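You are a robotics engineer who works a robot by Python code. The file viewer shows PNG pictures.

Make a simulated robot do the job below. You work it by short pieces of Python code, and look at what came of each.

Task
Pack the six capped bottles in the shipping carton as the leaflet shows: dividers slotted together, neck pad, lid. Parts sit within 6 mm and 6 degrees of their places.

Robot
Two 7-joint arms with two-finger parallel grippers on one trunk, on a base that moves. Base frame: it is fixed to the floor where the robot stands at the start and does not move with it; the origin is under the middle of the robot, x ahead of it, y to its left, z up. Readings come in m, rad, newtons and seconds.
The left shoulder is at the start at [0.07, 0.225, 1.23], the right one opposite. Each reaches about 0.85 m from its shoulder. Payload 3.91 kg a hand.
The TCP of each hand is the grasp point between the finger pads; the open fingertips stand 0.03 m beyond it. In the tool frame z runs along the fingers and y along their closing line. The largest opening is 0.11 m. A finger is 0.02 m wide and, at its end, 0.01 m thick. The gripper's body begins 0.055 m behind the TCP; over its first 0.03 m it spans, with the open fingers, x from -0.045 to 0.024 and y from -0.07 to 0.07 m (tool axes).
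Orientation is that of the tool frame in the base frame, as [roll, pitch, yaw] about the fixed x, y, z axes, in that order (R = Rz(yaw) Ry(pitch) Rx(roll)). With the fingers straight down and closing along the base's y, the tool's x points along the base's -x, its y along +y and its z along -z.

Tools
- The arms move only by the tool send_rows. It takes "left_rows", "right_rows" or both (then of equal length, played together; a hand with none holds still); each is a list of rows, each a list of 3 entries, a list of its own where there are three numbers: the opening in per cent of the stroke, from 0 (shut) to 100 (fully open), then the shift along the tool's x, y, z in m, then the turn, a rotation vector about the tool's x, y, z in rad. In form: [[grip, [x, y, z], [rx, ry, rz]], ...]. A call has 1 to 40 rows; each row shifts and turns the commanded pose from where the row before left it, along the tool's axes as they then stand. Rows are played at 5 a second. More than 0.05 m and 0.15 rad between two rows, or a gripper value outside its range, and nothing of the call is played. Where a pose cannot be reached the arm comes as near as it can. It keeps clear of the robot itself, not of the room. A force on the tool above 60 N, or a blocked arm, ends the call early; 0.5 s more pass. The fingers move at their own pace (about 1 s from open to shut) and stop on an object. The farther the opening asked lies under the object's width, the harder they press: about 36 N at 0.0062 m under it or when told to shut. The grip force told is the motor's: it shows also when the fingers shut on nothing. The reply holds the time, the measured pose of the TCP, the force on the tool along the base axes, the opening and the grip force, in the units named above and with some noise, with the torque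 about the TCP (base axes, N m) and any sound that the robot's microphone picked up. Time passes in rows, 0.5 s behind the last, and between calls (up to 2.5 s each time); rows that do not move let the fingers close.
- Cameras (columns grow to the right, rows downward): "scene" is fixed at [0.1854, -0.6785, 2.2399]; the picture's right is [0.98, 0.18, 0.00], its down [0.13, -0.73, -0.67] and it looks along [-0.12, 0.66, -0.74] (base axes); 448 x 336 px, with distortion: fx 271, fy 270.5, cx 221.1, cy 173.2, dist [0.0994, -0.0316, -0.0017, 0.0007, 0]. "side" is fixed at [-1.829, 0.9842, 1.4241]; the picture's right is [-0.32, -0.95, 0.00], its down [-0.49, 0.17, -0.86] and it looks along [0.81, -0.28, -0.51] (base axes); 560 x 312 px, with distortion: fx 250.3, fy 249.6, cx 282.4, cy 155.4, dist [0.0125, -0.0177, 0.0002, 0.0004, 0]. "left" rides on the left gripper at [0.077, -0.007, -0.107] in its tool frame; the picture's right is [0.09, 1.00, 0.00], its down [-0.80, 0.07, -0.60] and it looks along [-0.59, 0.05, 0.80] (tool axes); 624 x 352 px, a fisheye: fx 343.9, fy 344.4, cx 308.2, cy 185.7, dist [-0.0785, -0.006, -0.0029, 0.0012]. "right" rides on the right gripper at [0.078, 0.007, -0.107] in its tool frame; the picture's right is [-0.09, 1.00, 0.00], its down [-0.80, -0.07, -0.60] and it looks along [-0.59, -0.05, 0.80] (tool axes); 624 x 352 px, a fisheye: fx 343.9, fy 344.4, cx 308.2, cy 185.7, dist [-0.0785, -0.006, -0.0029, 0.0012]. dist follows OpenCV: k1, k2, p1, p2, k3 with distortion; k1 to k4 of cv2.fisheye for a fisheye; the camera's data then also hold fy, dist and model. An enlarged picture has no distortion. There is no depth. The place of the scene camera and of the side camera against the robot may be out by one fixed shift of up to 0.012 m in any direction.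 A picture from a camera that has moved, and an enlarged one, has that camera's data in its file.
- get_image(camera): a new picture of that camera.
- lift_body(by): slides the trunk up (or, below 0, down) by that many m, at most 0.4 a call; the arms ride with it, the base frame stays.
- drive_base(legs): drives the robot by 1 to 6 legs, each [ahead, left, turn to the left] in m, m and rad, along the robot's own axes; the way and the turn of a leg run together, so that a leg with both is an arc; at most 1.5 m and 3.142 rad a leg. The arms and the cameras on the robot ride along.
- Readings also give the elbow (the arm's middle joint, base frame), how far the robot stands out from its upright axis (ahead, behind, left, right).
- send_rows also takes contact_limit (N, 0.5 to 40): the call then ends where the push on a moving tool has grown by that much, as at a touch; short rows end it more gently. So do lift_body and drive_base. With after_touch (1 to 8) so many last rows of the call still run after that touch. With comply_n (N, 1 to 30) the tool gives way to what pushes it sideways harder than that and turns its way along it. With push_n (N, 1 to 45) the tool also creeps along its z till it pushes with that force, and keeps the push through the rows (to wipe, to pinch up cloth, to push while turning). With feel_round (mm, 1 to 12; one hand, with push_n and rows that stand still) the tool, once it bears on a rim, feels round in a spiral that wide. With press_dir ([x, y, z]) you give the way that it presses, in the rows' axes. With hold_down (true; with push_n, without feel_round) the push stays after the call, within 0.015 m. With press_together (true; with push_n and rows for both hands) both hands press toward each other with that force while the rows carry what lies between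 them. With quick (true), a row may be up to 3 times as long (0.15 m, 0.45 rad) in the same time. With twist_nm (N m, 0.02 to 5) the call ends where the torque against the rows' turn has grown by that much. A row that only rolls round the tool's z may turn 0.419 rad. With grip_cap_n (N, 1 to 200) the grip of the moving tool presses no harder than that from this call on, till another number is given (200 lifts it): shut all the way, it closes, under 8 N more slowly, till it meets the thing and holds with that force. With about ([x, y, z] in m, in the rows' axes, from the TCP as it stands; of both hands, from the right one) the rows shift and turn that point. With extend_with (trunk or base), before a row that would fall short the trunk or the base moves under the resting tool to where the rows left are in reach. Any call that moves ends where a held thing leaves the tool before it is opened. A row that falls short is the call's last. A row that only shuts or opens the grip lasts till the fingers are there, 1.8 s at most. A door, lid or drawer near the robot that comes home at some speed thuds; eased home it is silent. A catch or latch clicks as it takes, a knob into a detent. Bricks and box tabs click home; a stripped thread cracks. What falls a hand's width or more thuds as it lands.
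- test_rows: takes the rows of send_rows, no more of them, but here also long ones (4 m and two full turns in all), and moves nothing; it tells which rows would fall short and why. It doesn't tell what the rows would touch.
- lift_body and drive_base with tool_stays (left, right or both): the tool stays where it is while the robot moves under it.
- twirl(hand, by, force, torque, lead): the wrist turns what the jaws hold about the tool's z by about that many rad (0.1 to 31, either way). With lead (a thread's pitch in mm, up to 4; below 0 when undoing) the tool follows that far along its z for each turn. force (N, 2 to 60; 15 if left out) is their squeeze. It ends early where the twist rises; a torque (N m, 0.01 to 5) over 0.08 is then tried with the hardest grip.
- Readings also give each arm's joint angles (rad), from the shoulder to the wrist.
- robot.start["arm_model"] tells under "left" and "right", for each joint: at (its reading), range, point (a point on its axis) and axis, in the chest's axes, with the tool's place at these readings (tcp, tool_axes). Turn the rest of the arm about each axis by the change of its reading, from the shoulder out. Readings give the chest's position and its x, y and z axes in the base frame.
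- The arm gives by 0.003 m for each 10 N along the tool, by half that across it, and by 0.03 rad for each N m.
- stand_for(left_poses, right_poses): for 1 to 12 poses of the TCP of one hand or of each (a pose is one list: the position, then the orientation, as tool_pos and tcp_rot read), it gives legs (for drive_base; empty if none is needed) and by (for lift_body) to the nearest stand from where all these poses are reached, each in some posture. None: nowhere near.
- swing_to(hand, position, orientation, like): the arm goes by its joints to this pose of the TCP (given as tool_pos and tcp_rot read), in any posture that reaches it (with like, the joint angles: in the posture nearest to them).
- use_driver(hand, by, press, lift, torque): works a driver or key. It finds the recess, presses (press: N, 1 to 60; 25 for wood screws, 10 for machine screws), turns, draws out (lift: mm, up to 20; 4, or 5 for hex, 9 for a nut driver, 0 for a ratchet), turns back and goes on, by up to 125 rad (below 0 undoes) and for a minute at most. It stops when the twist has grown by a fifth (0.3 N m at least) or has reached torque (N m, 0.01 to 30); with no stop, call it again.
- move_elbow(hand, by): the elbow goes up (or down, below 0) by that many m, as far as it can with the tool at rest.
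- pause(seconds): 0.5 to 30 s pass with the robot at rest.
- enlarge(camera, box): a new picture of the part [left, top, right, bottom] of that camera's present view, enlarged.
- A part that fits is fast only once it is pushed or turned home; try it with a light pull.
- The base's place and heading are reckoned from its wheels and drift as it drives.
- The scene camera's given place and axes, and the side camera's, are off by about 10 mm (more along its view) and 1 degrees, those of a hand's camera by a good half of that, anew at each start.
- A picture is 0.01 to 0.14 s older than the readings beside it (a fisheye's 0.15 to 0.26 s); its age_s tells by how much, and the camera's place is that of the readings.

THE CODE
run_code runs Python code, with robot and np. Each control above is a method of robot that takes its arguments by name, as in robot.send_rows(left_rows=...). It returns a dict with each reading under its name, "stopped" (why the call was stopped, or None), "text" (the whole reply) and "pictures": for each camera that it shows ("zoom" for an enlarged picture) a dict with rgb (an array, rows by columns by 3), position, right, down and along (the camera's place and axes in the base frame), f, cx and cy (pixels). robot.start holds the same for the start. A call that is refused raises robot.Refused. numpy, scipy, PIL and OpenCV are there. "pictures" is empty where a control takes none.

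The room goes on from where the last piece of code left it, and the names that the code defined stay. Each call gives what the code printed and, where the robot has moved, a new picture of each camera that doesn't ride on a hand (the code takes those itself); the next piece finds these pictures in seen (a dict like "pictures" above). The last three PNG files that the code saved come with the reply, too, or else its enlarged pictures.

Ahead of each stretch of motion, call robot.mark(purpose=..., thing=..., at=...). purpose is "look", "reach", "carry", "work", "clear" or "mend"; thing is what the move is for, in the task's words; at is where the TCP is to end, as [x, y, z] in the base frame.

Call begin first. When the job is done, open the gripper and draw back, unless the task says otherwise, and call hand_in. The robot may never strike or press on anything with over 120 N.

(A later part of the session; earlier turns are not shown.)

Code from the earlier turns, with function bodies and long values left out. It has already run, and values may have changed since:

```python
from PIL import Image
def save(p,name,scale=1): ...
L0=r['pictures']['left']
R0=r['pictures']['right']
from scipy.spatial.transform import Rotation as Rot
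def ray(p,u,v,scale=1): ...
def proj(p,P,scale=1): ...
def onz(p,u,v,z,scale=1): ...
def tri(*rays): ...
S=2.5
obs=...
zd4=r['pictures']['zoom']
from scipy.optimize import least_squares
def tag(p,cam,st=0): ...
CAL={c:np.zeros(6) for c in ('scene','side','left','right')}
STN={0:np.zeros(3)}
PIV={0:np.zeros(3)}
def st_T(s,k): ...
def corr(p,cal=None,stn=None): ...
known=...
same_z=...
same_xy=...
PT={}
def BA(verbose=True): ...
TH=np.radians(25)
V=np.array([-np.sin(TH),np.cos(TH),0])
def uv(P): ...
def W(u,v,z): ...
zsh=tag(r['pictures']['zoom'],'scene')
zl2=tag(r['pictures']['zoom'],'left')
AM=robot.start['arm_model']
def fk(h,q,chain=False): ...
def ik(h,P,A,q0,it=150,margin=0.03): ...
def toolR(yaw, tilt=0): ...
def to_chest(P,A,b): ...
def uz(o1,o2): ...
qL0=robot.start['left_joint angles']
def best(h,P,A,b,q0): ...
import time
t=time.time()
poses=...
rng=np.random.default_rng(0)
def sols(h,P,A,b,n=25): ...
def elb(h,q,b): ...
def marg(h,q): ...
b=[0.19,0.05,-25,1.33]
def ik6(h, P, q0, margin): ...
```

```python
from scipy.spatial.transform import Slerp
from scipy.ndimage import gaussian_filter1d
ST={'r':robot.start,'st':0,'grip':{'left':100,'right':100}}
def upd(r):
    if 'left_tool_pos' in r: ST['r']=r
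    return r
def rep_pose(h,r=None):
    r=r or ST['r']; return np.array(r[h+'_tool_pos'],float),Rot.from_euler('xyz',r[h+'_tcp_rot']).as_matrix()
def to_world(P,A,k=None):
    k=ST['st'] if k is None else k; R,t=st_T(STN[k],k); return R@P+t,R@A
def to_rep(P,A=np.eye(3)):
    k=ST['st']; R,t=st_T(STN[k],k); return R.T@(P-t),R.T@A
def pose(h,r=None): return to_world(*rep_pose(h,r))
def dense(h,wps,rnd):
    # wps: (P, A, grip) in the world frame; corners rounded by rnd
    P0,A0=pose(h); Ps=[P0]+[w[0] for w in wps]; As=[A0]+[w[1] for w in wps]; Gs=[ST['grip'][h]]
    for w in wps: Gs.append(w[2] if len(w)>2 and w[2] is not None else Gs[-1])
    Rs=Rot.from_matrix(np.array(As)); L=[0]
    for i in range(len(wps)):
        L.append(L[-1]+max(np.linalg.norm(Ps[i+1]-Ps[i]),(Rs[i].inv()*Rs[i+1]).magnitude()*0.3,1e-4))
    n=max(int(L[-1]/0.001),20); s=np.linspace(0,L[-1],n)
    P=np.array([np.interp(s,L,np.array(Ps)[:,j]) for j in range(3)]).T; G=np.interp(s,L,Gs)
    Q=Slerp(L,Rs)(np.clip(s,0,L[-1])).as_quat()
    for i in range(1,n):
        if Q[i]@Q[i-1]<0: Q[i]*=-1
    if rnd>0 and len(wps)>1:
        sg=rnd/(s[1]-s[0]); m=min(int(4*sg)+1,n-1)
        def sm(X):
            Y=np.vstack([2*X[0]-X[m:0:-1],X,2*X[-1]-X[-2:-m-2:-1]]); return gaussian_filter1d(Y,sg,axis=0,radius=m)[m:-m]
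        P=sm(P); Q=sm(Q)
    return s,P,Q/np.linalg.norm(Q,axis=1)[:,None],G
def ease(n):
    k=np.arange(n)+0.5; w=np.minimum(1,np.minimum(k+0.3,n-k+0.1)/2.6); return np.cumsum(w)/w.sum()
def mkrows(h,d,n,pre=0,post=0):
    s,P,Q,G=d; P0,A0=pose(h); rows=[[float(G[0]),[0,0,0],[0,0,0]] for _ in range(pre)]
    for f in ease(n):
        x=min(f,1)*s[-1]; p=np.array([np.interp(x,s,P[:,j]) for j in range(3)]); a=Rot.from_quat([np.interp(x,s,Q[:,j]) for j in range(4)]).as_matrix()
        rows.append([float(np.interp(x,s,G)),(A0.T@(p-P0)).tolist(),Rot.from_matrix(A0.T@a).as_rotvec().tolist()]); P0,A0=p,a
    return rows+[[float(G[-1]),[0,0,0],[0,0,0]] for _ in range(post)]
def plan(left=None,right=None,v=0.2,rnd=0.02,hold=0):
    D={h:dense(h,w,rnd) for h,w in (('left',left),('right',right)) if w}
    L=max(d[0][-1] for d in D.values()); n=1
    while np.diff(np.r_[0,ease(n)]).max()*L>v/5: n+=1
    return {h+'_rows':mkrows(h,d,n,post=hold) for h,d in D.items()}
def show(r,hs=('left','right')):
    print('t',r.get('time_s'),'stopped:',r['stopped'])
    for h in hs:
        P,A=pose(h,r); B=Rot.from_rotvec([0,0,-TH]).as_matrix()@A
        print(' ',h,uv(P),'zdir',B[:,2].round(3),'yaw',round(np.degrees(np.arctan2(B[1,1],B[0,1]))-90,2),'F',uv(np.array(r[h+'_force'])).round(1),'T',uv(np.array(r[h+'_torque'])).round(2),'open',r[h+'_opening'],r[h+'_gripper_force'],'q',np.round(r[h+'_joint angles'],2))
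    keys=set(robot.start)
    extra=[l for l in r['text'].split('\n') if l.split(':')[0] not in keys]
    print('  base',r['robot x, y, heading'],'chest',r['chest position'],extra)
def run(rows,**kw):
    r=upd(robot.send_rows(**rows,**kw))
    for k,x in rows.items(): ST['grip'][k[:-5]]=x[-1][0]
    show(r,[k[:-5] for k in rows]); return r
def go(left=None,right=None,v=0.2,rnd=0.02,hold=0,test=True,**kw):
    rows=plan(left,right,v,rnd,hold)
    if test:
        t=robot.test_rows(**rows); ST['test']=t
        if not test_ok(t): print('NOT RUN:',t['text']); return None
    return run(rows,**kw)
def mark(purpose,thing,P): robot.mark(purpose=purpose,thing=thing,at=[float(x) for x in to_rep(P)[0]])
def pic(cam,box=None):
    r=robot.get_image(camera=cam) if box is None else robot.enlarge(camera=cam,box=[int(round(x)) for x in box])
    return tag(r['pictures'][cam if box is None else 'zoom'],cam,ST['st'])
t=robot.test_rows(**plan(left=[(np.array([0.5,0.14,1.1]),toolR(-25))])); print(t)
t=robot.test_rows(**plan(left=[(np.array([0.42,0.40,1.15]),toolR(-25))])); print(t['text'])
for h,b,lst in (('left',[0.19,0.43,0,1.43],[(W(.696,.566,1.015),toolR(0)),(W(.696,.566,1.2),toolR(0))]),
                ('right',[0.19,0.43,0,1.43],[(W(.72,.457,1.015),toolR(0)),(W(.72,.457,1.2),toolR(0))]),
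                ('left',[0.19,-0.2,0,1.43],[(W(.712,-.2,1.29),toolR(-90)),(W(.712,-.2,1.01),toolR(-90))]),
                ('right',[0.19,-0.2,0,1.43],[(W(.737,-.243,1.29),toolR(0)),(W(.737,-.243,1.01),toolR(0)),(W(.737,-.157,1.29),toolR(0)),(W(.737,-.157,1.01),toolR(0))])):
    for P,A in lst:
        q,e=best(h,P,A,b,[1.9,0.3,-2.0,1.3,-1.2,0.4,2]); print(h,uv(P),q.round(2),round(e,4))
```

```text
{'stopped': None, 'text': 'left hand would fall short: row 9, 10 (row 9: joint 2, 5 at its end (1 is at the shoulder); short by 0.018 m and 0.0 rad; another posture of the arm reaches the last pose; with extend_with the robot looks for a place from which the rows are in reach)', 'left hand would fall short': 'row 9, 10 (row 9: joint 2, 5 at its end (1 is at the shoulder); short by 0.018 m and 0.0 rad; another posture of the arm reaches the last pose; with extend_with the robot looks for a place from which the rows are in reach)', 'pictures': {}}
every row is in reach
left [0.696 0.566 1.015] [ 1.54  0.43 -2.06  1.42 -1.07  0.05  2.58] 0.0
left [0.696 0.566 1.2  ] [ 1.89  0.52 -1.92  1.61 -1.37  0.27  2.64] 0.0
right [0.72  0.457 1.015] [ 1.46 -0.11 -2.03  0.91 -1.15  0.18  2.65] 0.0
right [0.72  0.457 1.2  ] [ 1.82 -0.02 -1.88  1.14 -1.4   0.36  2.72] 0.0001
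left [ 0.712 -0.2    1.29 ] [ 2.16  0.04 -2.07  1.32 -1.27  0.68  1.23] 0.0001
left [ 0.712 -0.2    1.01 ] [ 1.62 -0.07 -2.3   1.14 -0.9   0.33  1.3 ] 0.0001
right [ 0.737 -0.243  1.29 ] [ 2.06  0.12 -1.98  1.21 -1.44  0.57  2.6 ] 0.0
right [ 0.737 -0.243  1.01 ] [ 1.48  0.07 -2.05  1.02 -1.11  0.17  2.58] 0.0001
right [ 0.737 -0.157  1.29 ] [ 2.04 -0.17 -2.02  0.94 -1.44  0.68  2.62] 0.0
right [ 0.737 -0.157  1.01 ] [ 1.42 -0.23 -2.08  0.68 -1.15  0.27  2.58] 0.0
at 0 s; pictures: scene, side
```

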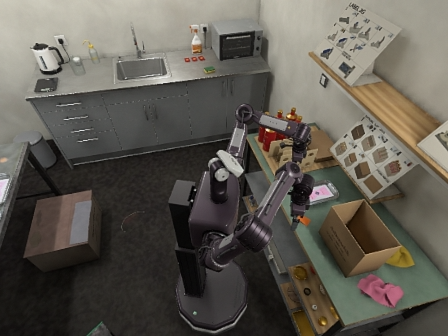

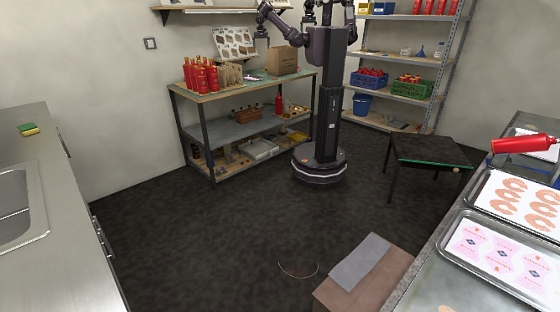

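```python
def test_ok(t): return 'every row is in reach' in t['text']
def base_world(r=None):
    r=r or ST['r']; x,y,h=r['robot x, y, heading']; P,_=to_world(np.array([x,y,0]),np.eye(3)); return P,h+STN[ST['st']][2]
def new_station():
    k=ST['st']; n=max(STN)+1; x,y,h=ST['r']['robot x, y, heading']; p=np.array([x,y,0.])
    R,t=st_T(STN[k],k); PIV[n]=p; d=R@p+t-p; STN[n]=np.array([d[0],d[1],STN[k][2]]); ST['st']=n
def drive(u,v,hd=0,**kw):
    P,h=base_world(); d=Rot.from_rotvec([0,0,-h]).apply(W(u,v,0)-P); a=TH+np.radians(hd)-h
    if abs(a)>1e-4:
        M=np.array([[np.sin(a),np.cos(a)-1],[1-np.cos(a),np.sin(a)]])/a; d=np.linalg.solve(M,d[:2])
    r=upd(robot.drive_base(legs=[[float(d[0]),float(d[1]),float(a)]],**kw)); new_station(); show(r); print('  base uv',uv(base_world()[0]),np.degrees(base_world()[1]-TH)); return r
mark('reach','long divider',W(0.60,0.566,1.2))
r=upd(robot.lift_body(by=0.2)); show(r)
a=TH; M=np.array([[np.sin(a),np.cos(a)-1],[1-np.cos(a),np.sin(a)]])/a
l1=np.array([0.02,0.12]); p1=M@l1; d=Rot.from_rotvec([0,0,-a]).apply(W(0.18,0.43,0)-np.r_[p1,0])
r=upd(robot.drive_base(legs=[[l1[0],l1[1],a],[float(d[0]),float(d[1]),0]])); new_station(); show(r); print(uv(base_world()[0]),np.degrees(base_world()[1]-TH))
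L1=pic('left'); save(L1,'a.png',2); R1=pic('right'); save(R1,'b.png',2)
```

```text
t 3.0 stopped: None
  left [0.5411 0.2061 1.3663] zdir [-0.005 -0.002 -1.   ] yaw -24.97 F [ 0.4 -0.1  0.2] T [-0.03  0.01  0.  ] open 0.11 0.1 q [-0.08  2.28  0.22  1.83 -1.47  0.71  1.98]
  right [ 0.342  -0.1568  1.4733] zdir [-0.003 -0.002 -1.   ] yaw -24.98 F [ 0.3  0.5 -0.9] T [0. 0. 0.] open 0.1099 0.2 q [ 2.69  0.15 -1.88  1.62 -1.47  1.09  2.91]
  base [-0.0001, 0.0009, -0.0] chest [0.0049, 0.0026, 1.4289] []
t 7.4 stopped: None
  left [0.5842 0.8441 1.3657] zdir [-0.003 -0.003 -1.   ] yaw -0.21 F [0.4 0.5 0.7] T [ 0.02 -0.01 -0.01] open 0.11 0.1 q [-0.08  2.28  0.22  1.83 -1.47  0.71  1.98]
  right [0.5576 0.4318 1.4734] zdir [-0.002 -0.003 -1.   ] yaw -0.27 F [ 0.4 -0.2  0. ] T [ 0.02 -0.03 -0.04] open 0.1099 0.1 q [ 2.69  0.15 -1.88  1.62 -1.47  1.09  2.91]
  base [-0.0139, 0.4661, 0.433] chest [-0.0142, 0.4706, 1.4293] []
[0.1844 0.4283 0.    ] -0.19092747083535466
at 7 s; pictures: scene, side, a.png, b.png
```

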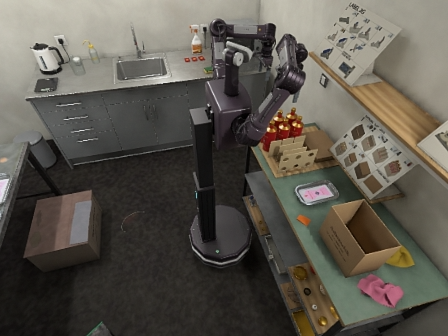

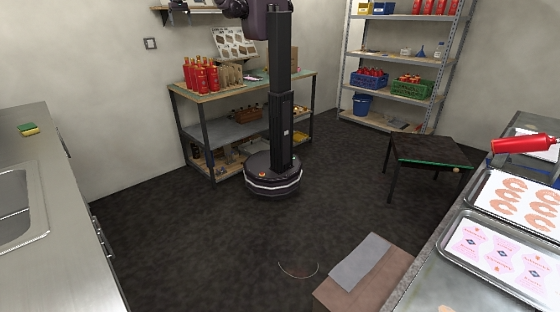

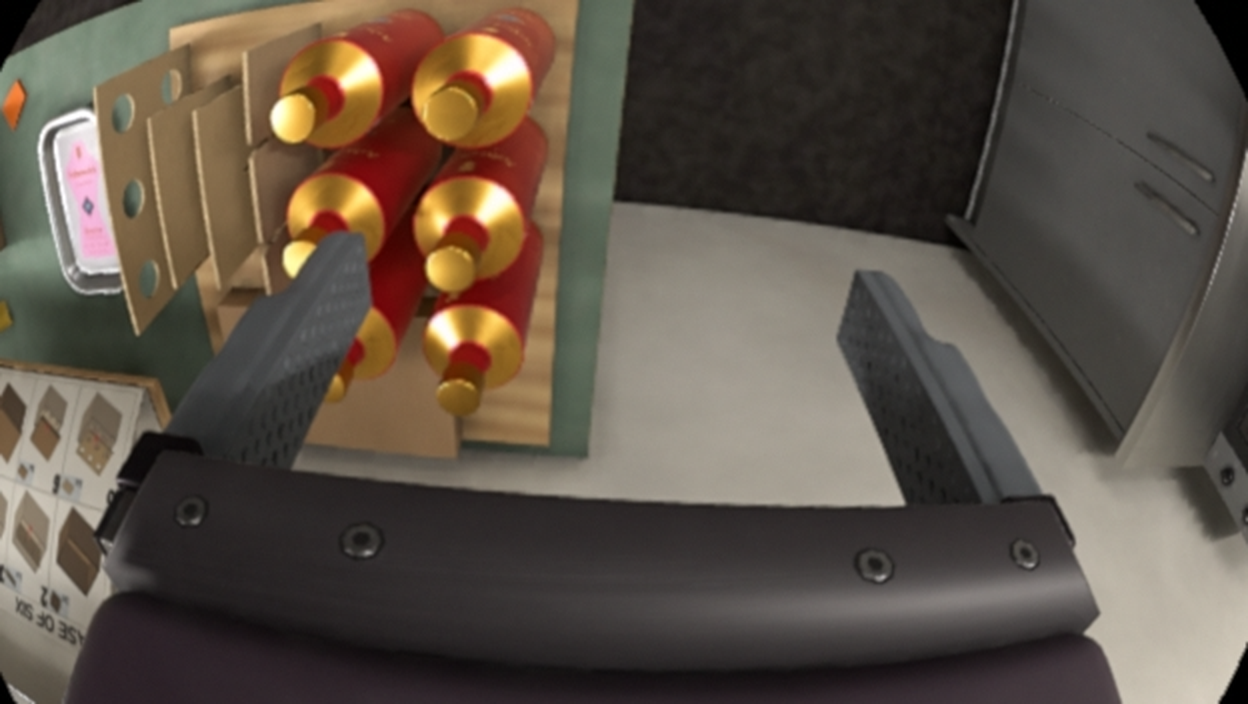

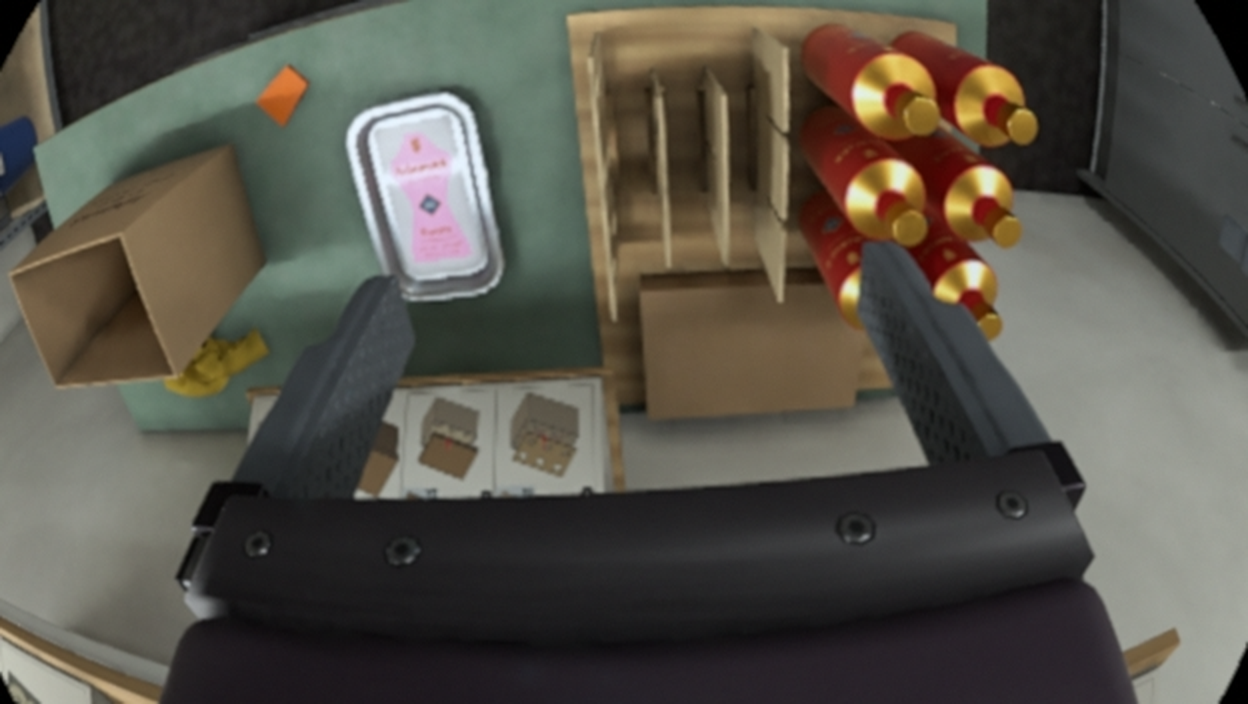

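```python
R1z=pic('right',[270,0,440,215]); save(R1z,'a.png',2)
L1z=pic('left',[40,0,300,235]); save(L1z,'b.png',2)
S1z=pic('scene',[255,105,340,185]); save(S1z,'c.png',3)
for p in (R1z,L1z,S1z): print(p['rgb'].shape,p['f'])
```

```text
(624, 624, 3) 819.6
(624, 624, 3) 444.4
(333, 448, 3) 1134.0
at 7 s; pictures: a.png, b.png, c.png
```

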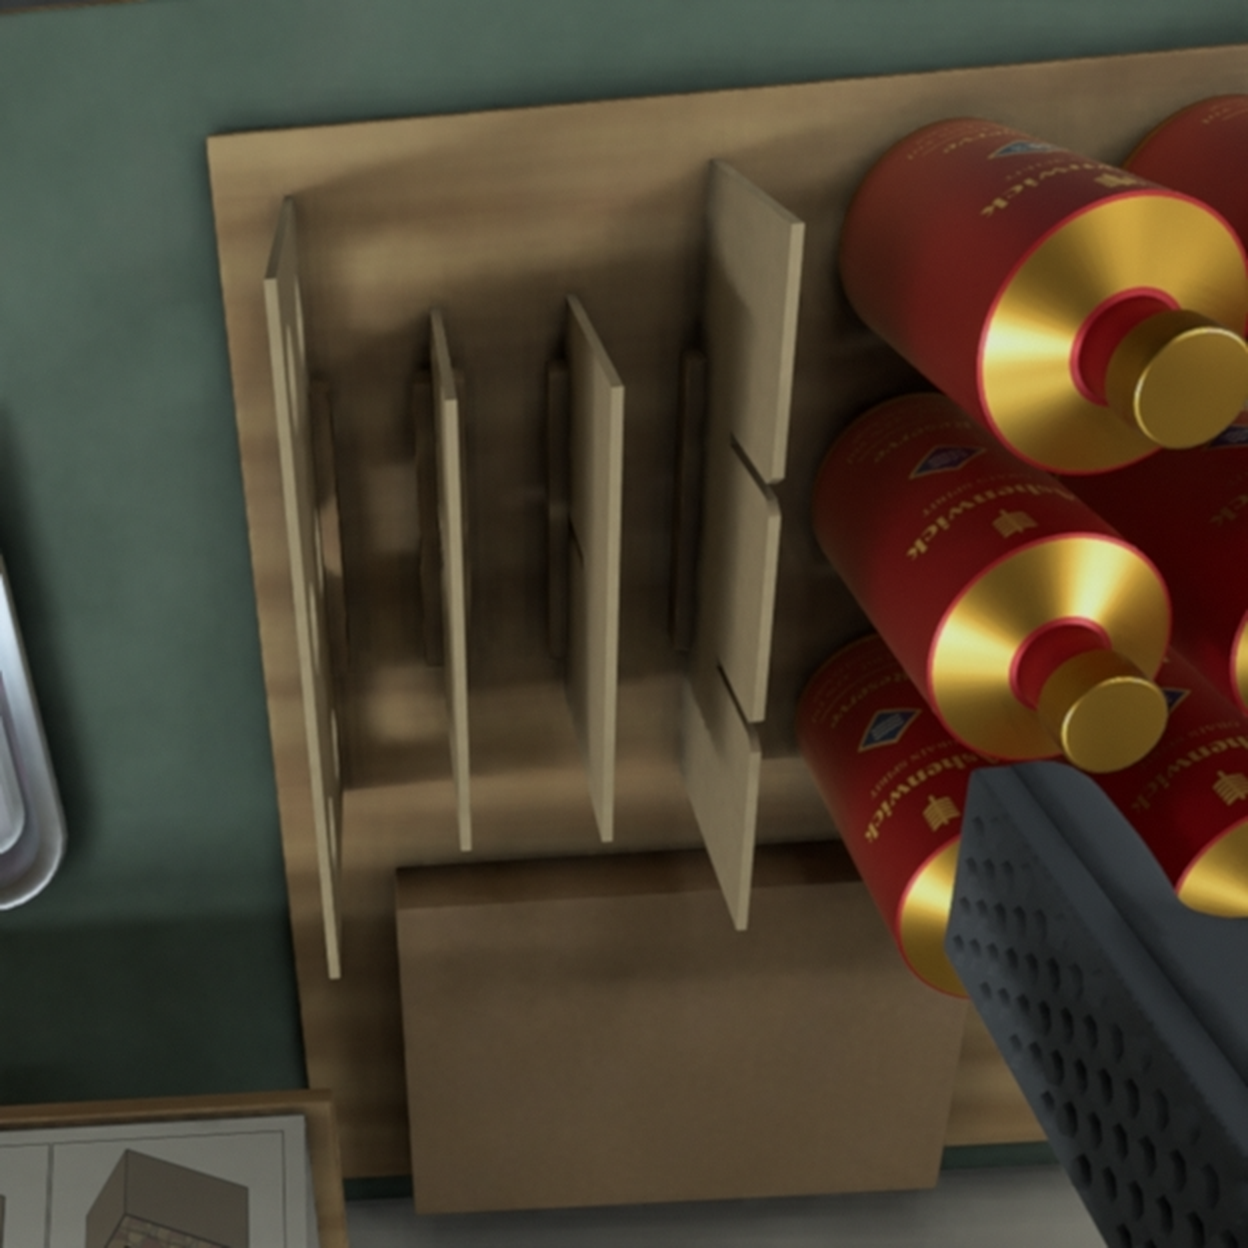

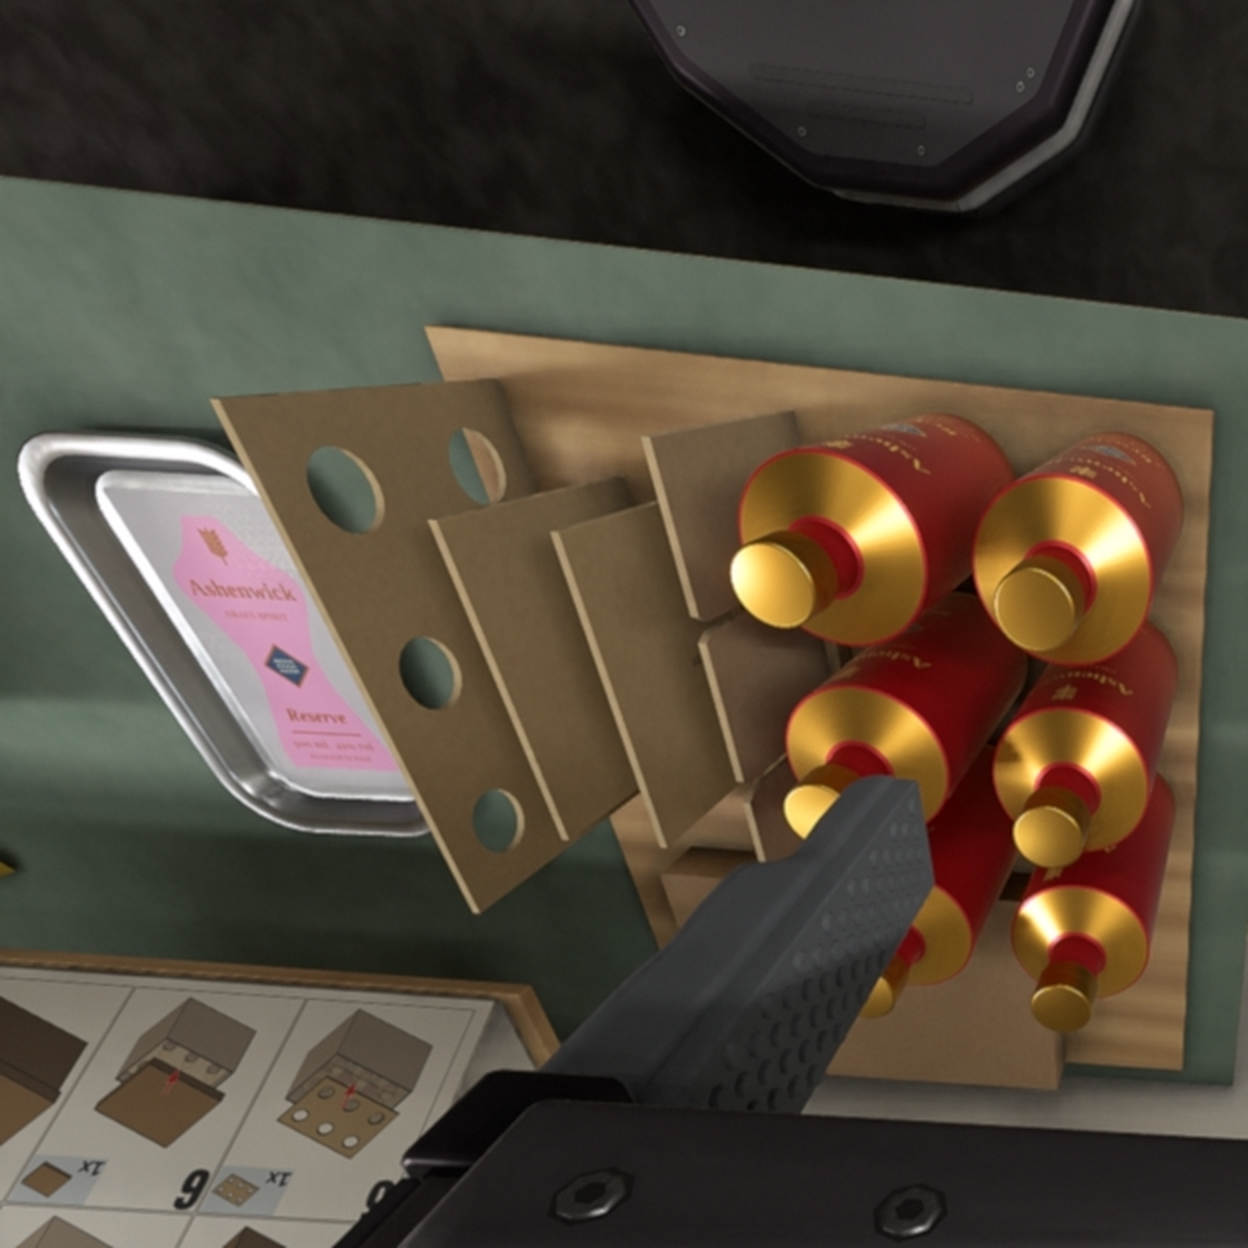

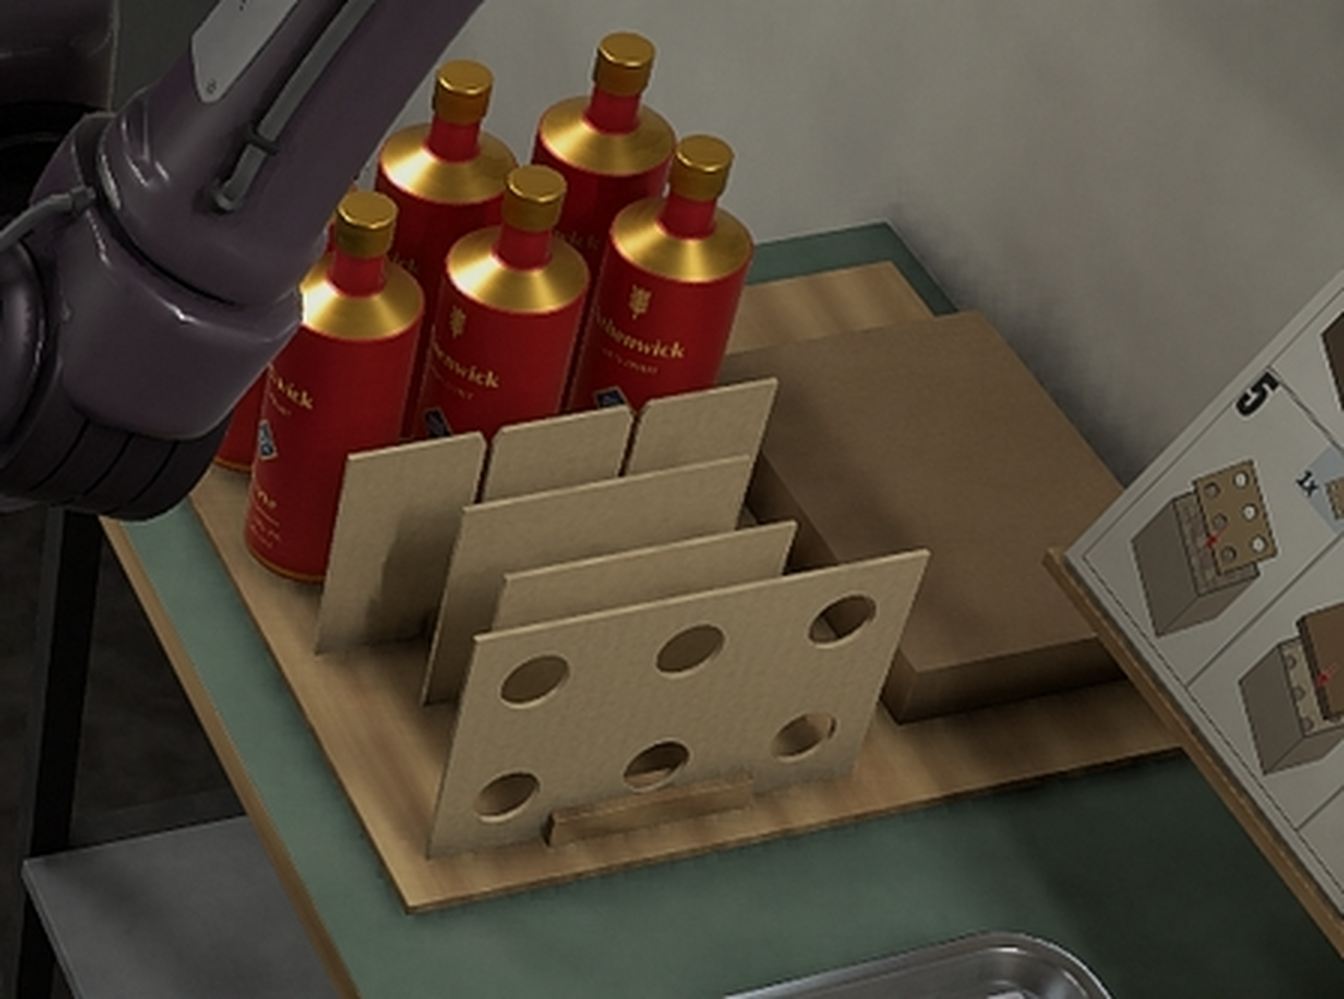

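```python
FZ={}
FZ['l-']=pic('left',[150,100,220,170]); FZ['l+']=pic('left',[395,115,465,185]); FZ['r-']=pic('right',[160,120,230,190]); FZ['r+']=pic('right',[405,100,475,170])
im=np.vstack([np.hstack([FZ['l-']['rgb'],FZ['l+']['rgb']]),np.hstack([FZ['r-']['rgb'],FZ['r+']['rgb']])])
Image.fromarray((np.clip((im/255.)**0.7,0,1)*255).astype('uint8')).save('a.png')
R1c=pic('right',[0,60,140,200]); save(R1c,'b.png',2)
ST['r1']=ST['r']
```

```text
at 7 s; pictures: a.png, b.png
```

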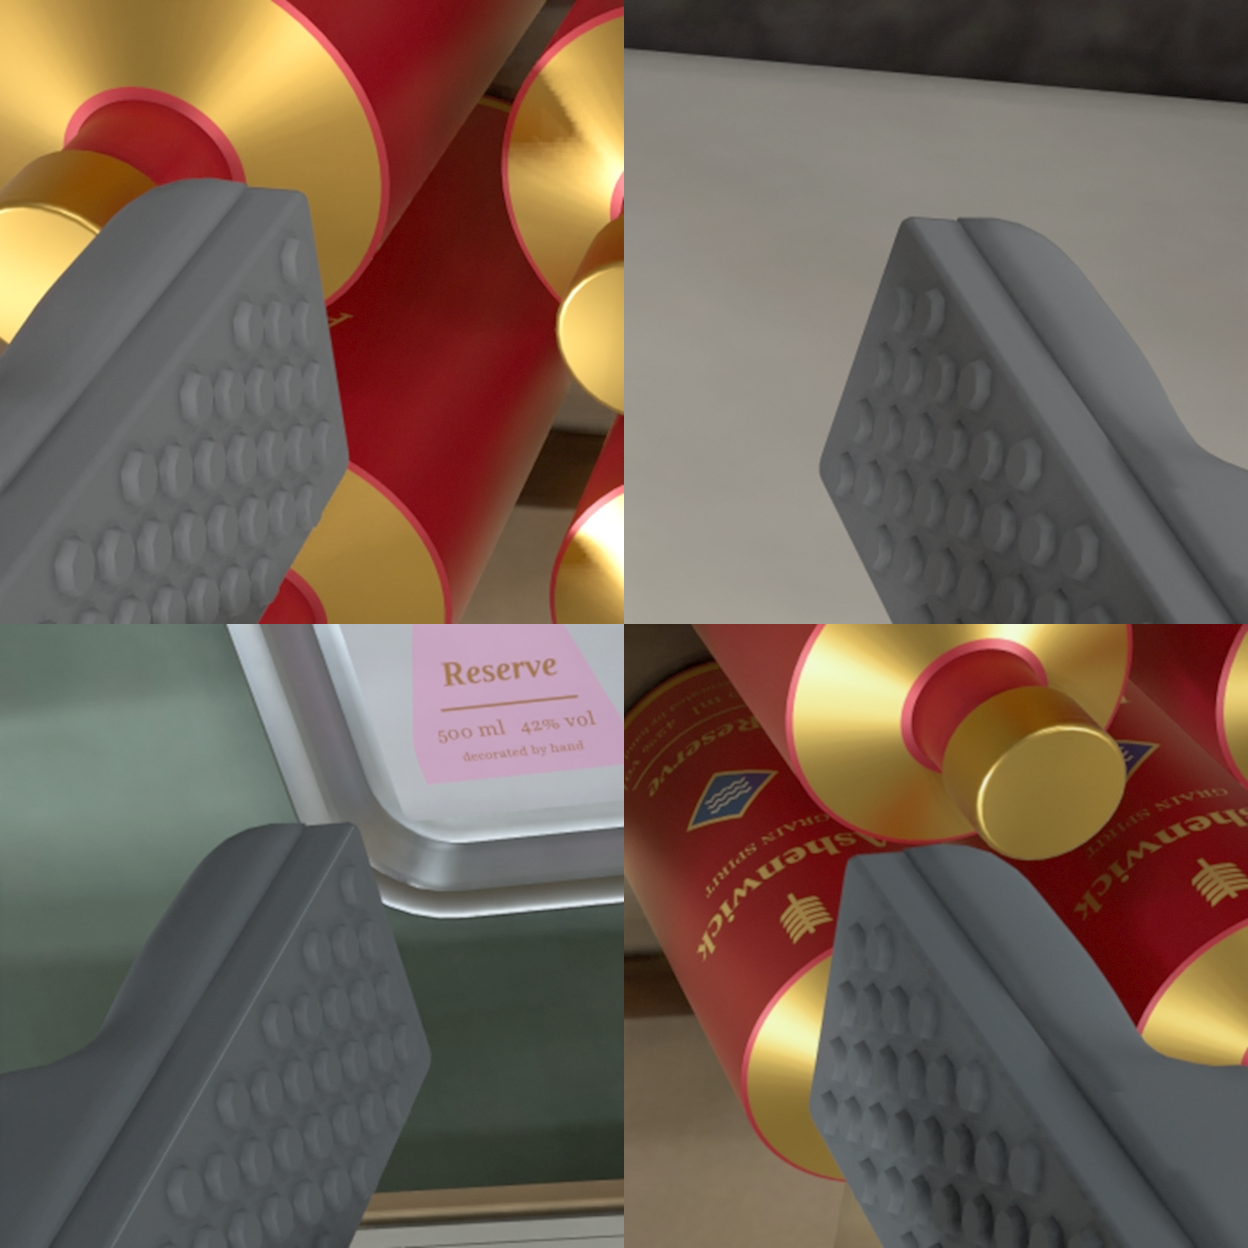

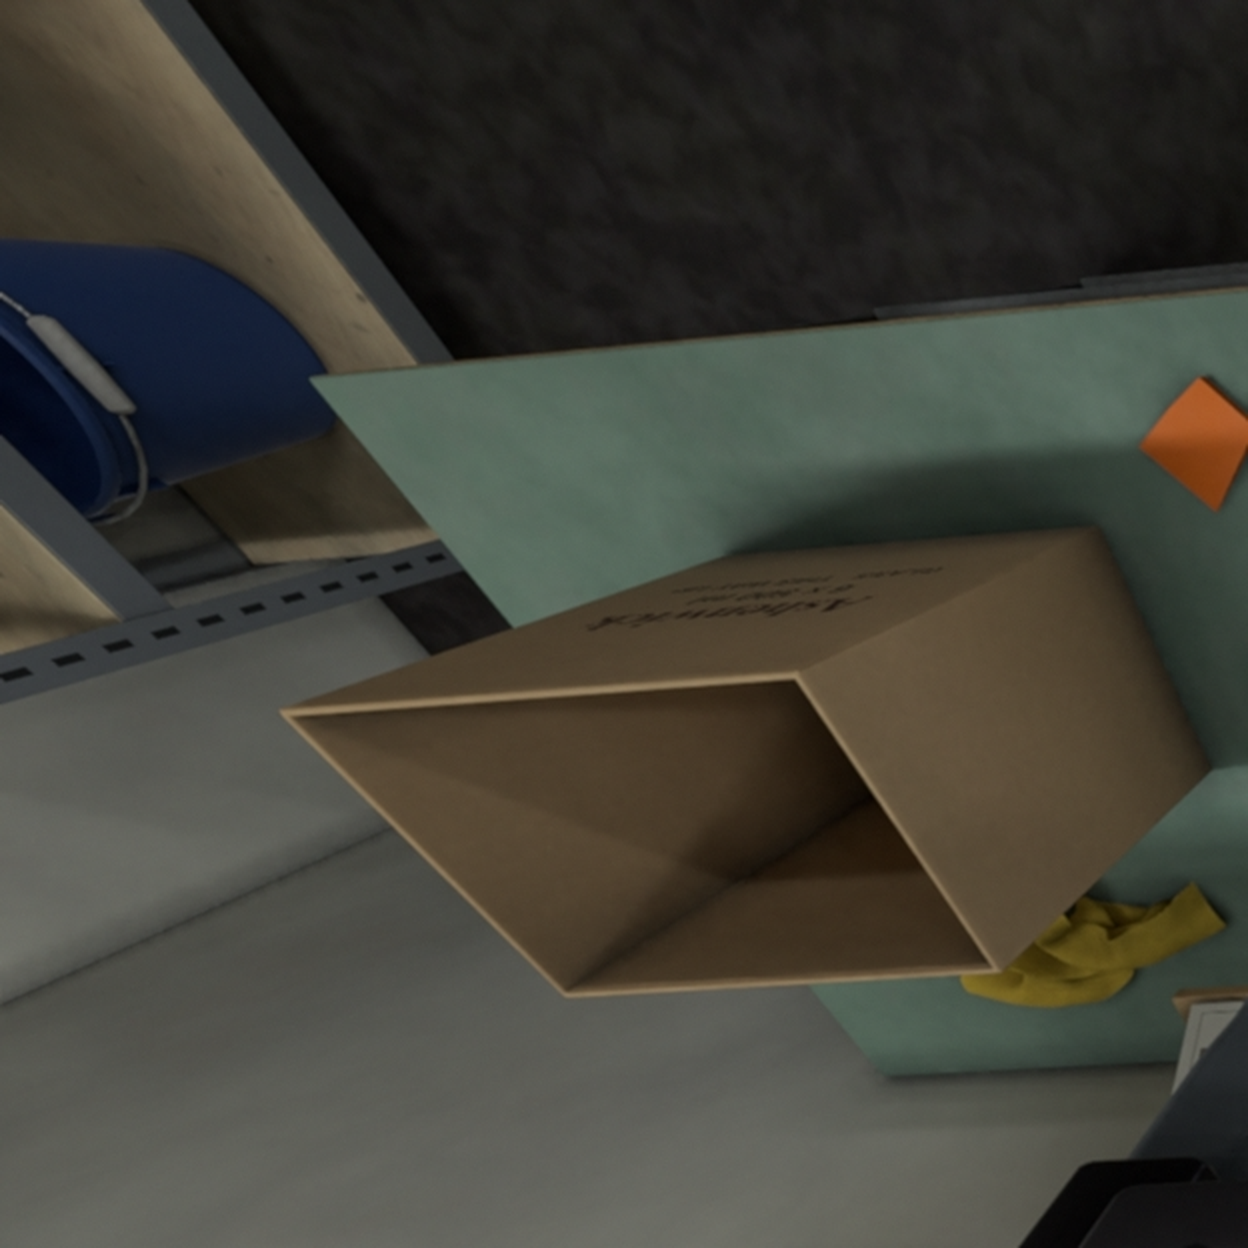

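```python
CT={}
for h,p in (('left',L1),('right',R1)):
    P,A=rep_pose(h); C=np.array([p['right'],p['down'],p['along']]).T; CT[h]=(A.T@(p['position']-P),A.T@C); print(h,CT[h])
for h,p in (('left',L0),('right',R0)):
    P,A=rep_pose(h,robot.start); C=np.array([p['right'],p['down'],p['along']]).T; print(h,A.T@(p['position']-P),A.T@C)
```

```text
left (array([ 0.0758, -0.0075, -0.1064]), array([[ 0.0882, -0.8012, -0.5919],
       [ 0.996 ,  0.072 ,  0.0511],
       [ 0.0017, -0.594 ,  0.8045]]))
right (array([ 0.0778,  0.0054, -0.1074]), array([[-0.0875, -0.8013, -0.5918],
       [ 0.9961, -0.0702, -0.0523],
       [ 0.0003, -0.5941,  0.8044]]))
left [ 0.0753 -0.0063 -0.1048] [[ 0.0883 -0.7996 -0.5939]
 [ 0.9961  0.0716  0.0518]
 [ 0.001  -0.5963  0.8028]]
right [ 0.0788  0.0066 -0.1065] [[-0.089  -0.8005 -0.5927]
 [ 0.996  -0.0728 -0.0513]
 [-0.0021 -0.5947  0.8039]]
at 7 s; pictures: none, as the robot has not moved
```

```python
for p in (L1,L1z,FZ['l-'],FZ['l+']): print(p['position'],p['along'],p['right'])
for i in range(3):
    r=robot.get_image(camera='left'); print(list(r.keys()), r['pictures']['left']['position'], r.get('left_tool_pos'))
print(r['text'])
Rc=Rot.from_rotvec([0,0,0]).as_matrix()
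print(ST['r']['left_tool_pos'],ST['r']['left_tcp_rot'],ST['r']['chest axes'])
```

```text
[0.1072 0.9737 1.4723] [ 0.5146  0.2916 -0.8064] [-0.4976  0.8673 -0.004 ]
[0.1072 0.9737 1.4723] [ 0.5146  0.2916 -0.8064] [-0.4976  0.8673 -0.004 ]
[0.1072 0.9737 1.4723] [ 0.5146  0.2916 -0.8064] [-0.4976  0.8673 -0.004 ]
[0.1072 0.9737 1.4723] [ 0.5146  0.2916 -0.8064] [-0.4976  0.8673 -0.004 ]
['stopped', 'text', 'taken', 'pictures'] [0.1072 0.9737 1.4723] None
['stopped', 'text', 'taken', 'pictures'] [0.1072 0.9737 1.4723] None
['stopped', 'text', 'taken', 'pictures'] [0.1072 0.9737 1.4723] None
taken
[0.1727, 1.0119, 1.3657] [-3.139, -0.003, -2.709] [[0.9077, 0.4196, -0.0036], [-0.4196, 0.9077, -0.003], [0.002, 0.0042, 1.0]]
at 7 s; pictures: none, as the robot has not moved
```

```python
def nomcam(s):
    Rz=Rot.from_rotvec([0,0,s*np.radians(5.03)]).as_matrix(); t=np.radians(36.5)
    return Rz@np.array([0.0778,0,-0.107]), Rz@np.array([[0,1,0],[-np.cos(t),0,-np.sin(t)],[-np.sin(t),0,np.cos(t)]]).T
CT={'left':nomcam(-1),'right':nomcam(1)}; print(CT)
def camA(p):
    A=np.array([p['right'],p['down'],p['along']]).T; U_,_,Vt=np.linalg.svd(A); return U_@Vt
def tool_of(p):
    t,C=CT[p['cam']]; A=camA(p)@C.T; return np.array(p['position'])-A@t,A
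def in_tool(p,cal=None):
    cal=cal or CAL; c=cal[p['cam']]; t,C=CT[p['cam']]; q=dict(p); q['position']=t+C@c[:3]
    q['right'],q['down'],q['along']=(C@Rot.from_rotvec(c[3:]).as_matrix()).T; return q
# fingertip corners: (picture, px, py, sign x, sign y, opening)
TIPS=[(FZ['l-'],305,193,1,-1,0.11),(FZ['l-'],350,466,-1,-1,0.11),(FZ['l+'],904-624,217,1,1,0.11),(FZ['l+'],818-624,468,-1,1,0.11),
      (FZ['r-'],355,822-624,1,-1,0.11),(FZ['r-'],432,1059-624,-1,-1,0.11),(FZ['r+'],848-624,857-624,1,1,0.11),(FZ['r+'],809-624,1105-624,-1,1,0.11)]
FG=np.array([0.01,0.03,0.0])
from scipy.sparse import lil_matrix
def BA(verbose=True):
    global FG
    names=list(obs); cams=list(CAL); sts=[k for k in STN if k!=0]; idx={n:i for i,n in enumerate(names)}
    x0=[]
    for n in names:
        if n in PT: x0+=list(PT[n])
        elif len(obs[n])>1: x0+=list(tri(*[ray(corr(o[0]),*o[1:4]) for o in obs[n]])[0])
        else: o=obs[n][0]; x0+=list(onz(corr(o[0]),o[1],o[2],0.95,o[3]))
    n3=len(x0)
    for c in cams: x0+=list(CAL[c])
    for k in sts: x0+=list(STN[k])
    x0+=list(FG)
    # each sighting as a direction in its camera's nominal axes
    O=[]
    for n in names:
        for o in obs[n]:
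            p=o[0]; _,d=ray(p,*o[1:4]); A=camA(p); dc=A.T@d
            dist=np.linalg.norm(np.array(x0[3*idx[n]:3*idx[n]+3])-p['position'])
            sig=np.hypot(1.5/(p['f']*o[3]),0.0005/dist)*(o[4] if len(o)>4 else 1)
            O.append((idx[n],cams.index(p['cam']),p['st'] if p['cam'] in('left','right') else 0,np.array(p['position']),A,dc,sig,n))
    pi=np.array([o[0] for o in O]); ci=np.array([o[1] for o in O]); allst=[0]+sts; si=np.array([allst.index(o[2]) for o in O])
    pos=np.array([o[3] for o in O]); As=np.array([o[4] for o in O]); dc=np.array([o[5] for o in O]); sg=np.array([o[6] for o in O])
    e1=np.cross([0,1,0],dc); e1/=np.linalg.norm(e1,axis=1)[:,None]; e2=np.cross(dc,e1)
    def unpack(x):
        P=x[:n3].reshape(-1,3)
        cal={c:x[n3+6*i:n3+6*i+6] for i,c in enumerate(cams)}
        stn={0:np.zeros(3)}; stn.update({k:x[n3+24+3*i:n3+27+3*i] for i,k in enumerate(sts)})
        return P,cal,stn,x[-3:]
    def res(x,lab=None):
        P,cal,stn,fg=unpack(x); out=[]
        T=[st_T(stn[k],k) for k in allst]; Rs=np.array([t[0] for t in T])[si]; ts=np.array([t[1] for t in T])[si]
        Q=np.einsum('nji,nj->ni',Rs,P[pi]-ts); c=np.einsum('nji,nj->ni',As,Q-pos)
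        cc=np.array([cal[k] for k in cams]); Rc=Rot.from_rotvec(cc[:,3:]).as_matrix()[ci]
        c=np.einsum('nji,nj->ni',Rc,c-cc[ci,:3]); dd=np.linalg.norm(c,axis=1); c/=dd[:,None]
        E=np.c_[(c*e1).sum(1),(c*e2).sum(1)]; out.append((E/sg[:,None]).ravel())
        if lab is not None:
            for i,o in enumerate(O): lab.append((o[7],cams[o[1]],o[2],(E[i]*dd[i]*1000).round(1).tolist(),round(float(np.linalg.norm(E[i])/sg[i]),1)))
        for n,kk in known.items():
            Q=np.array(kk[0],float)
            if len(kk)>2: R,t=st_T(stn[kk[2]],kk[2]); Q=R@Q+t
            for o in kk[1]:
                q=corr(o[0],cal,stn); e=(proj(q,Q,o[3])-np.array(o[1:3]))*np.linalg.norm(Q-q['position'])/(q['f']*o[3]); out.append(e/0.002)
                if lab is not None: lab.append((n,o[0]['cam'],0,(e*1000).round(1).tolist(),round(float(np.linalg.norm(e)/0.002),1)))
        for p,a,b,sx,sy,op in TIPS:
            Q=np.array([sx*fg[0],sy*(op/2+fg[2]),fg[1]]); e=(proj(in_tool(p,cal),Q)-[a,b])*0.16/p['f']; out.append(e/0.0003)
            if lab is not None: lab.append(('tip',p['cam'],(sx,sy),(e*1000).round(1).tolist(),round(float(np.linalg.norm(e)/0.0003),1)))
        out.append((fg-[0.01,0.03,0])/[0.002,0.0007,0.0004])
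        for g in same_z:
            z=P[[idx[n] for n in g],2]; out.append((z-z.mean())/0.0004)
        for a,b in same_xy: out.append((P[idx[a],:2]-P[idx[b],:2])/(0.0004 if a[0]=='c' else 0.002))
        for c in cams:
            k=1 if c in('scene','side') else 0.5
            out.append(cal[c][:3]/(0.012*k)); out.append(cal[c][3:]/(0.014*k))
        for k in sts: out.append(stn[k]/np.array([0.05,0.05,0.05]))
        return np.concatenate(out)
    s=least_squares(res,np.array(x0),loss='soft_l1',x_scale=0.001,max_nfev=60)
    P,cal,stn,FG=unpack(s.x); PT.update({n:P[i].copy() for n,i in idx.items()}); CAL.update(cal); STN.update(stn)
    lab=[]; res(s.x,lab)
    if verbose:
        print('cost',round(s.cost,1),'n',len(lab)); print([l for l in lab if l[-1]>2]); print(CAL); print(STN,FG)
def add(p,sc,**pts):
    for n,(a,b) in pts.items(): obs.setdefault(n,[]).append((p,a,b,sc))
add(R1z,2,board_FR=(207,138),pad_top_F=(270,279),pad_top_B=(335,978),pad_bot_F=(288,197),s2_top_F=(449,400),s2_top_B=(465,850),s1_top_F=(617,387),s1_top_B=(606,841),s1_bot_F=(571,295),
    long_top_F=(797,223),long_top_B=(741,929),long_bot_F=(716,160),lid_top_FR=(397,908),lid_bot_FR=(397,870),lid_top_BR=(415,1213),lid_top_BL=(936,1187),capMR=(1114,724),shelf_FL=(330,1092))
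add(L1z,2,board_FR=(425,326),board_FL=(1214,411),board_BL=(1182,1069),table_BL=(1232,1084),pad_top_F=(216,399),pad_top_B=(477,912),s2_top_F=(433,521),s2_top_B=(564,839),s1_top_F=(556,533),s1_top_B=(663,847),
    long_top_F=(647,437),long_bot_F=(792,412),capFR=(773,585),capFL=(1036,607),capML=(1048,836),capBL=(1061,1007),lid_top_BL=(1058,1089),shelf_FL=(531,986))
add(S1z,3,pad_top_F=(475,637),pad_top_B=(928,551),pad_bot_F=(427,856),s2_top_F=(505,577),s2_top_B=(796,522),s1_top_F=(465,509),s1_bot_F=(423,703),long_top_F=(348,457),long_top_B=(777,380),long_bot_F=(316,652),
    board_FR=(409,908),capFR=(368,208),capMR=(537,182),capBR=(705,152),capML=(465,77),capBL=(627,49))
add(R1c,2,c_top_FR=(279,712),c_top_FL=(801,673),c_top_BL=(1000,972),c_top_BR=(566,996),c_bot_FL=(1096,529),c_bot_BL=(1212,769),table_FR=(309,379))
same_z[-1].append('lid_top_BR')
for n in ('or1','or2','or3'): del obs[n]; PT.pop(n,None)
t=time.time(); BA(); print(time.time()-t)
for n,P in PT.items(): print(n,uv(P))
```

```text
{'left': (array([ 0.0775, -0.0068, -0.107 ]), array([[ 0.0877, -0.8008, -0.5925],
       [ 0.9961,  0.0705,  0.0522],
       [ 0.    , -0.5948,  0.8039]])), 'right': (array([ 0.0775,  0.0068, -0.107 ]), array([[-0.0877, -0.8008, -0.5925],
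       [ 0.9961, -0.0705, -0.0522],
       [ 0.    , -0.5948,  0.8039]]))}
cost 45.6 n 145
[('table_FR', 'right', 0, [-4.7, -0.7], 2.9), ('shelf_FL', 'right', 1, [0.4, 2.7], 3.3), ('shelf_FL', 'left', 1, [-4.7, 3.8], 4.5)]
{'scene': array([-0.0006,  0.0055, -0.005 , -0.0042,  0.0049,  0.0048]), 'side': array([-0.0018, -0.    ,  0.0129,  0.0134, -0.0014,  0.0043]), 'left': array([0.0014, 0.0009, 0.0046, 0.0013, 0.0003, 0.0057]), 'right': array([-0.003 , -0.0001, -0.0039, -0.0037, -0.0036, -0.0043])}
{0: array([0., 0., 0.]), 1: array([ 0.0006, -0.0034,  0.0083])} [0.0096 0.0294 0.0008]
7.843422889709473
c_top_FL [ 0.6255 -0.0706  1.1042]
c_top_BL [ 0.8021 -0.0708  1.1043]
c_top_BR [ 0.8009 -0.336   1.1042]
c_bot_FL [ 0.6255 -0.0706  0.8499]
c_bot_FR [ 0.6245 -0.3355  0.8498]
pad_top_F [0.572  0.4003 1.0264]
pad_top_B [0.8272 0.3989 1.0263]
pad_bot_F [0.573  0.4005 0.8591]
long_top_F [0.5728 0.565  1.0084]
long_bot_F [0.5738 0.5648 0.859 ]
s1_top_F [0.6168 0.5096 1.0083]
s1_bot_F [0.6173 0.5101 0.859 ]
s1_top_B [0.7844 0.5087 1.0083]
s2_top_F [0.6163 0.4546 1.0083]
s2_top_B [0.7839 0.4538 1.0083]
board_FR [0.5502 0.3707 0.8587]
board_FL [0.5518 0.8091 0.8589]
board_BL [1.0688 0.8054 0.8589]
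table_BL [1.0944 0.8538 0.8497]
table_FR [ 0.5011 -0.5146  0.8496]
capBL [0.8061 0.7546 1.1035]
capML [0.7058 0.7539 1.1035]
capFL [0.6056 0.7549 1.1035]
capBR [0.8057 0.6533 1.1035]
capMR [0.7049 0.6526 1.1035]
c_top_FR [ 0.6244 -0.3355  1.1043]
c_bot_BL [ 0.8022 -0.0707  0.8497]
c_bot_BR [ 0.8009 -0.336   0.8498]
long_top_B [0.8282 0.5636 1.0083]
lid_top_FR [0.8707 0.4237 0.9007]
lid_bot_FR [0.8725 0.4243 0.859 ]
lid_top_BL [1.0633 0.7013 0.9008]
shelf_FL [0.8945 0.3914 1.0172]
shelf_FR [ 0.8914 -0.0559  1.0188]
table_FL [0.4967 0.8585 0.8497]
capFR [0.6061 0.6542 1.1034]
lid_top_BR [1.0617 0.4218 0.9007]
at 7 s; pictures: none, as the robot has not moved
```

```python
TH=np.radians(24.72); U=np.array([np.cos(TH),np.sin(TH),0]); V=np.array([-np.sin(TH),np.cos(TH),0])
obs['shelf_FL']=obs['shelf_FL'][:2]; BA(False)
for n in ('s2_top_F','s2_top_B','s1_top_F','s1_top_B','long_top_F','long_top_B','c_top_FL','c_top_BL','c_top_BR','c_top_FR'): print(n,uv(PT[n]))
c2=(PT['s2_top_F']+PT['s2_top_B'])/2; g=c2+W(0.025,0,0.005)
mark('reach','short divider',g)
r=go(right=[(g+W(-0.04,0,0.2),toolR(0),45),(g+W(-0.005,0,0.075),toolR(0),25)])
R2=pic('right'); save(R2,'a.png',2); R2z=pic('right',[215,0,395,180]); save(R2z,'b.png',2)
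print(tool_of(R2)[0]-rep_pose('right')[0],Rot.from_matrix(tool_of(R2)[1]@rep_pose('right')[1].T).as_rotvec())
```

```text
s2_top_F [0.6141 0.458  1.0082]
s2_top_B [0.7817 0.4579 1.0082]
s1_top_F [0.6143 0.5129 1.0083]
s1_top_B [0.782  0.5129 1.0082]
long_top_F [0.57   0.5682 1.0083]
long_top_B [0.8255 0.5679 1.0082]
c_top_FL [ 0.6259 -0.0675  1.1042]
c_top_BL [ 0.8026 -0.0668  1.1043]
c_top_BR [ 0.8028 -0.3324  1.1042]
c_top_FR [ 0.6262 -0.3327  1.1043]
t 11.8 stopped: None
  right [0.7167 0.4551 1.0897] zdir [-0.003  0.006 -1.   ] yaw 0.08 F [ 0.  -0.9 -0.1] T [0.03 0.02 0.  ] open 0.0273 0.1 q [ 1.68 -0.04 -2.06  1.13 -1.16  0.31  2.78]
  base [-0.0139, 0.4661, 0.433] chest [-0.0131, 0.4695, 1.4288] ["right joints allow a turn about the tool's z of: [0.349, -6.109]"]
[-0.0006 -0.0003 -0.001 ] [-0.003  -0.0016  0.0014]
at 12 s; pictures: scene, side, a.png, b.png
```

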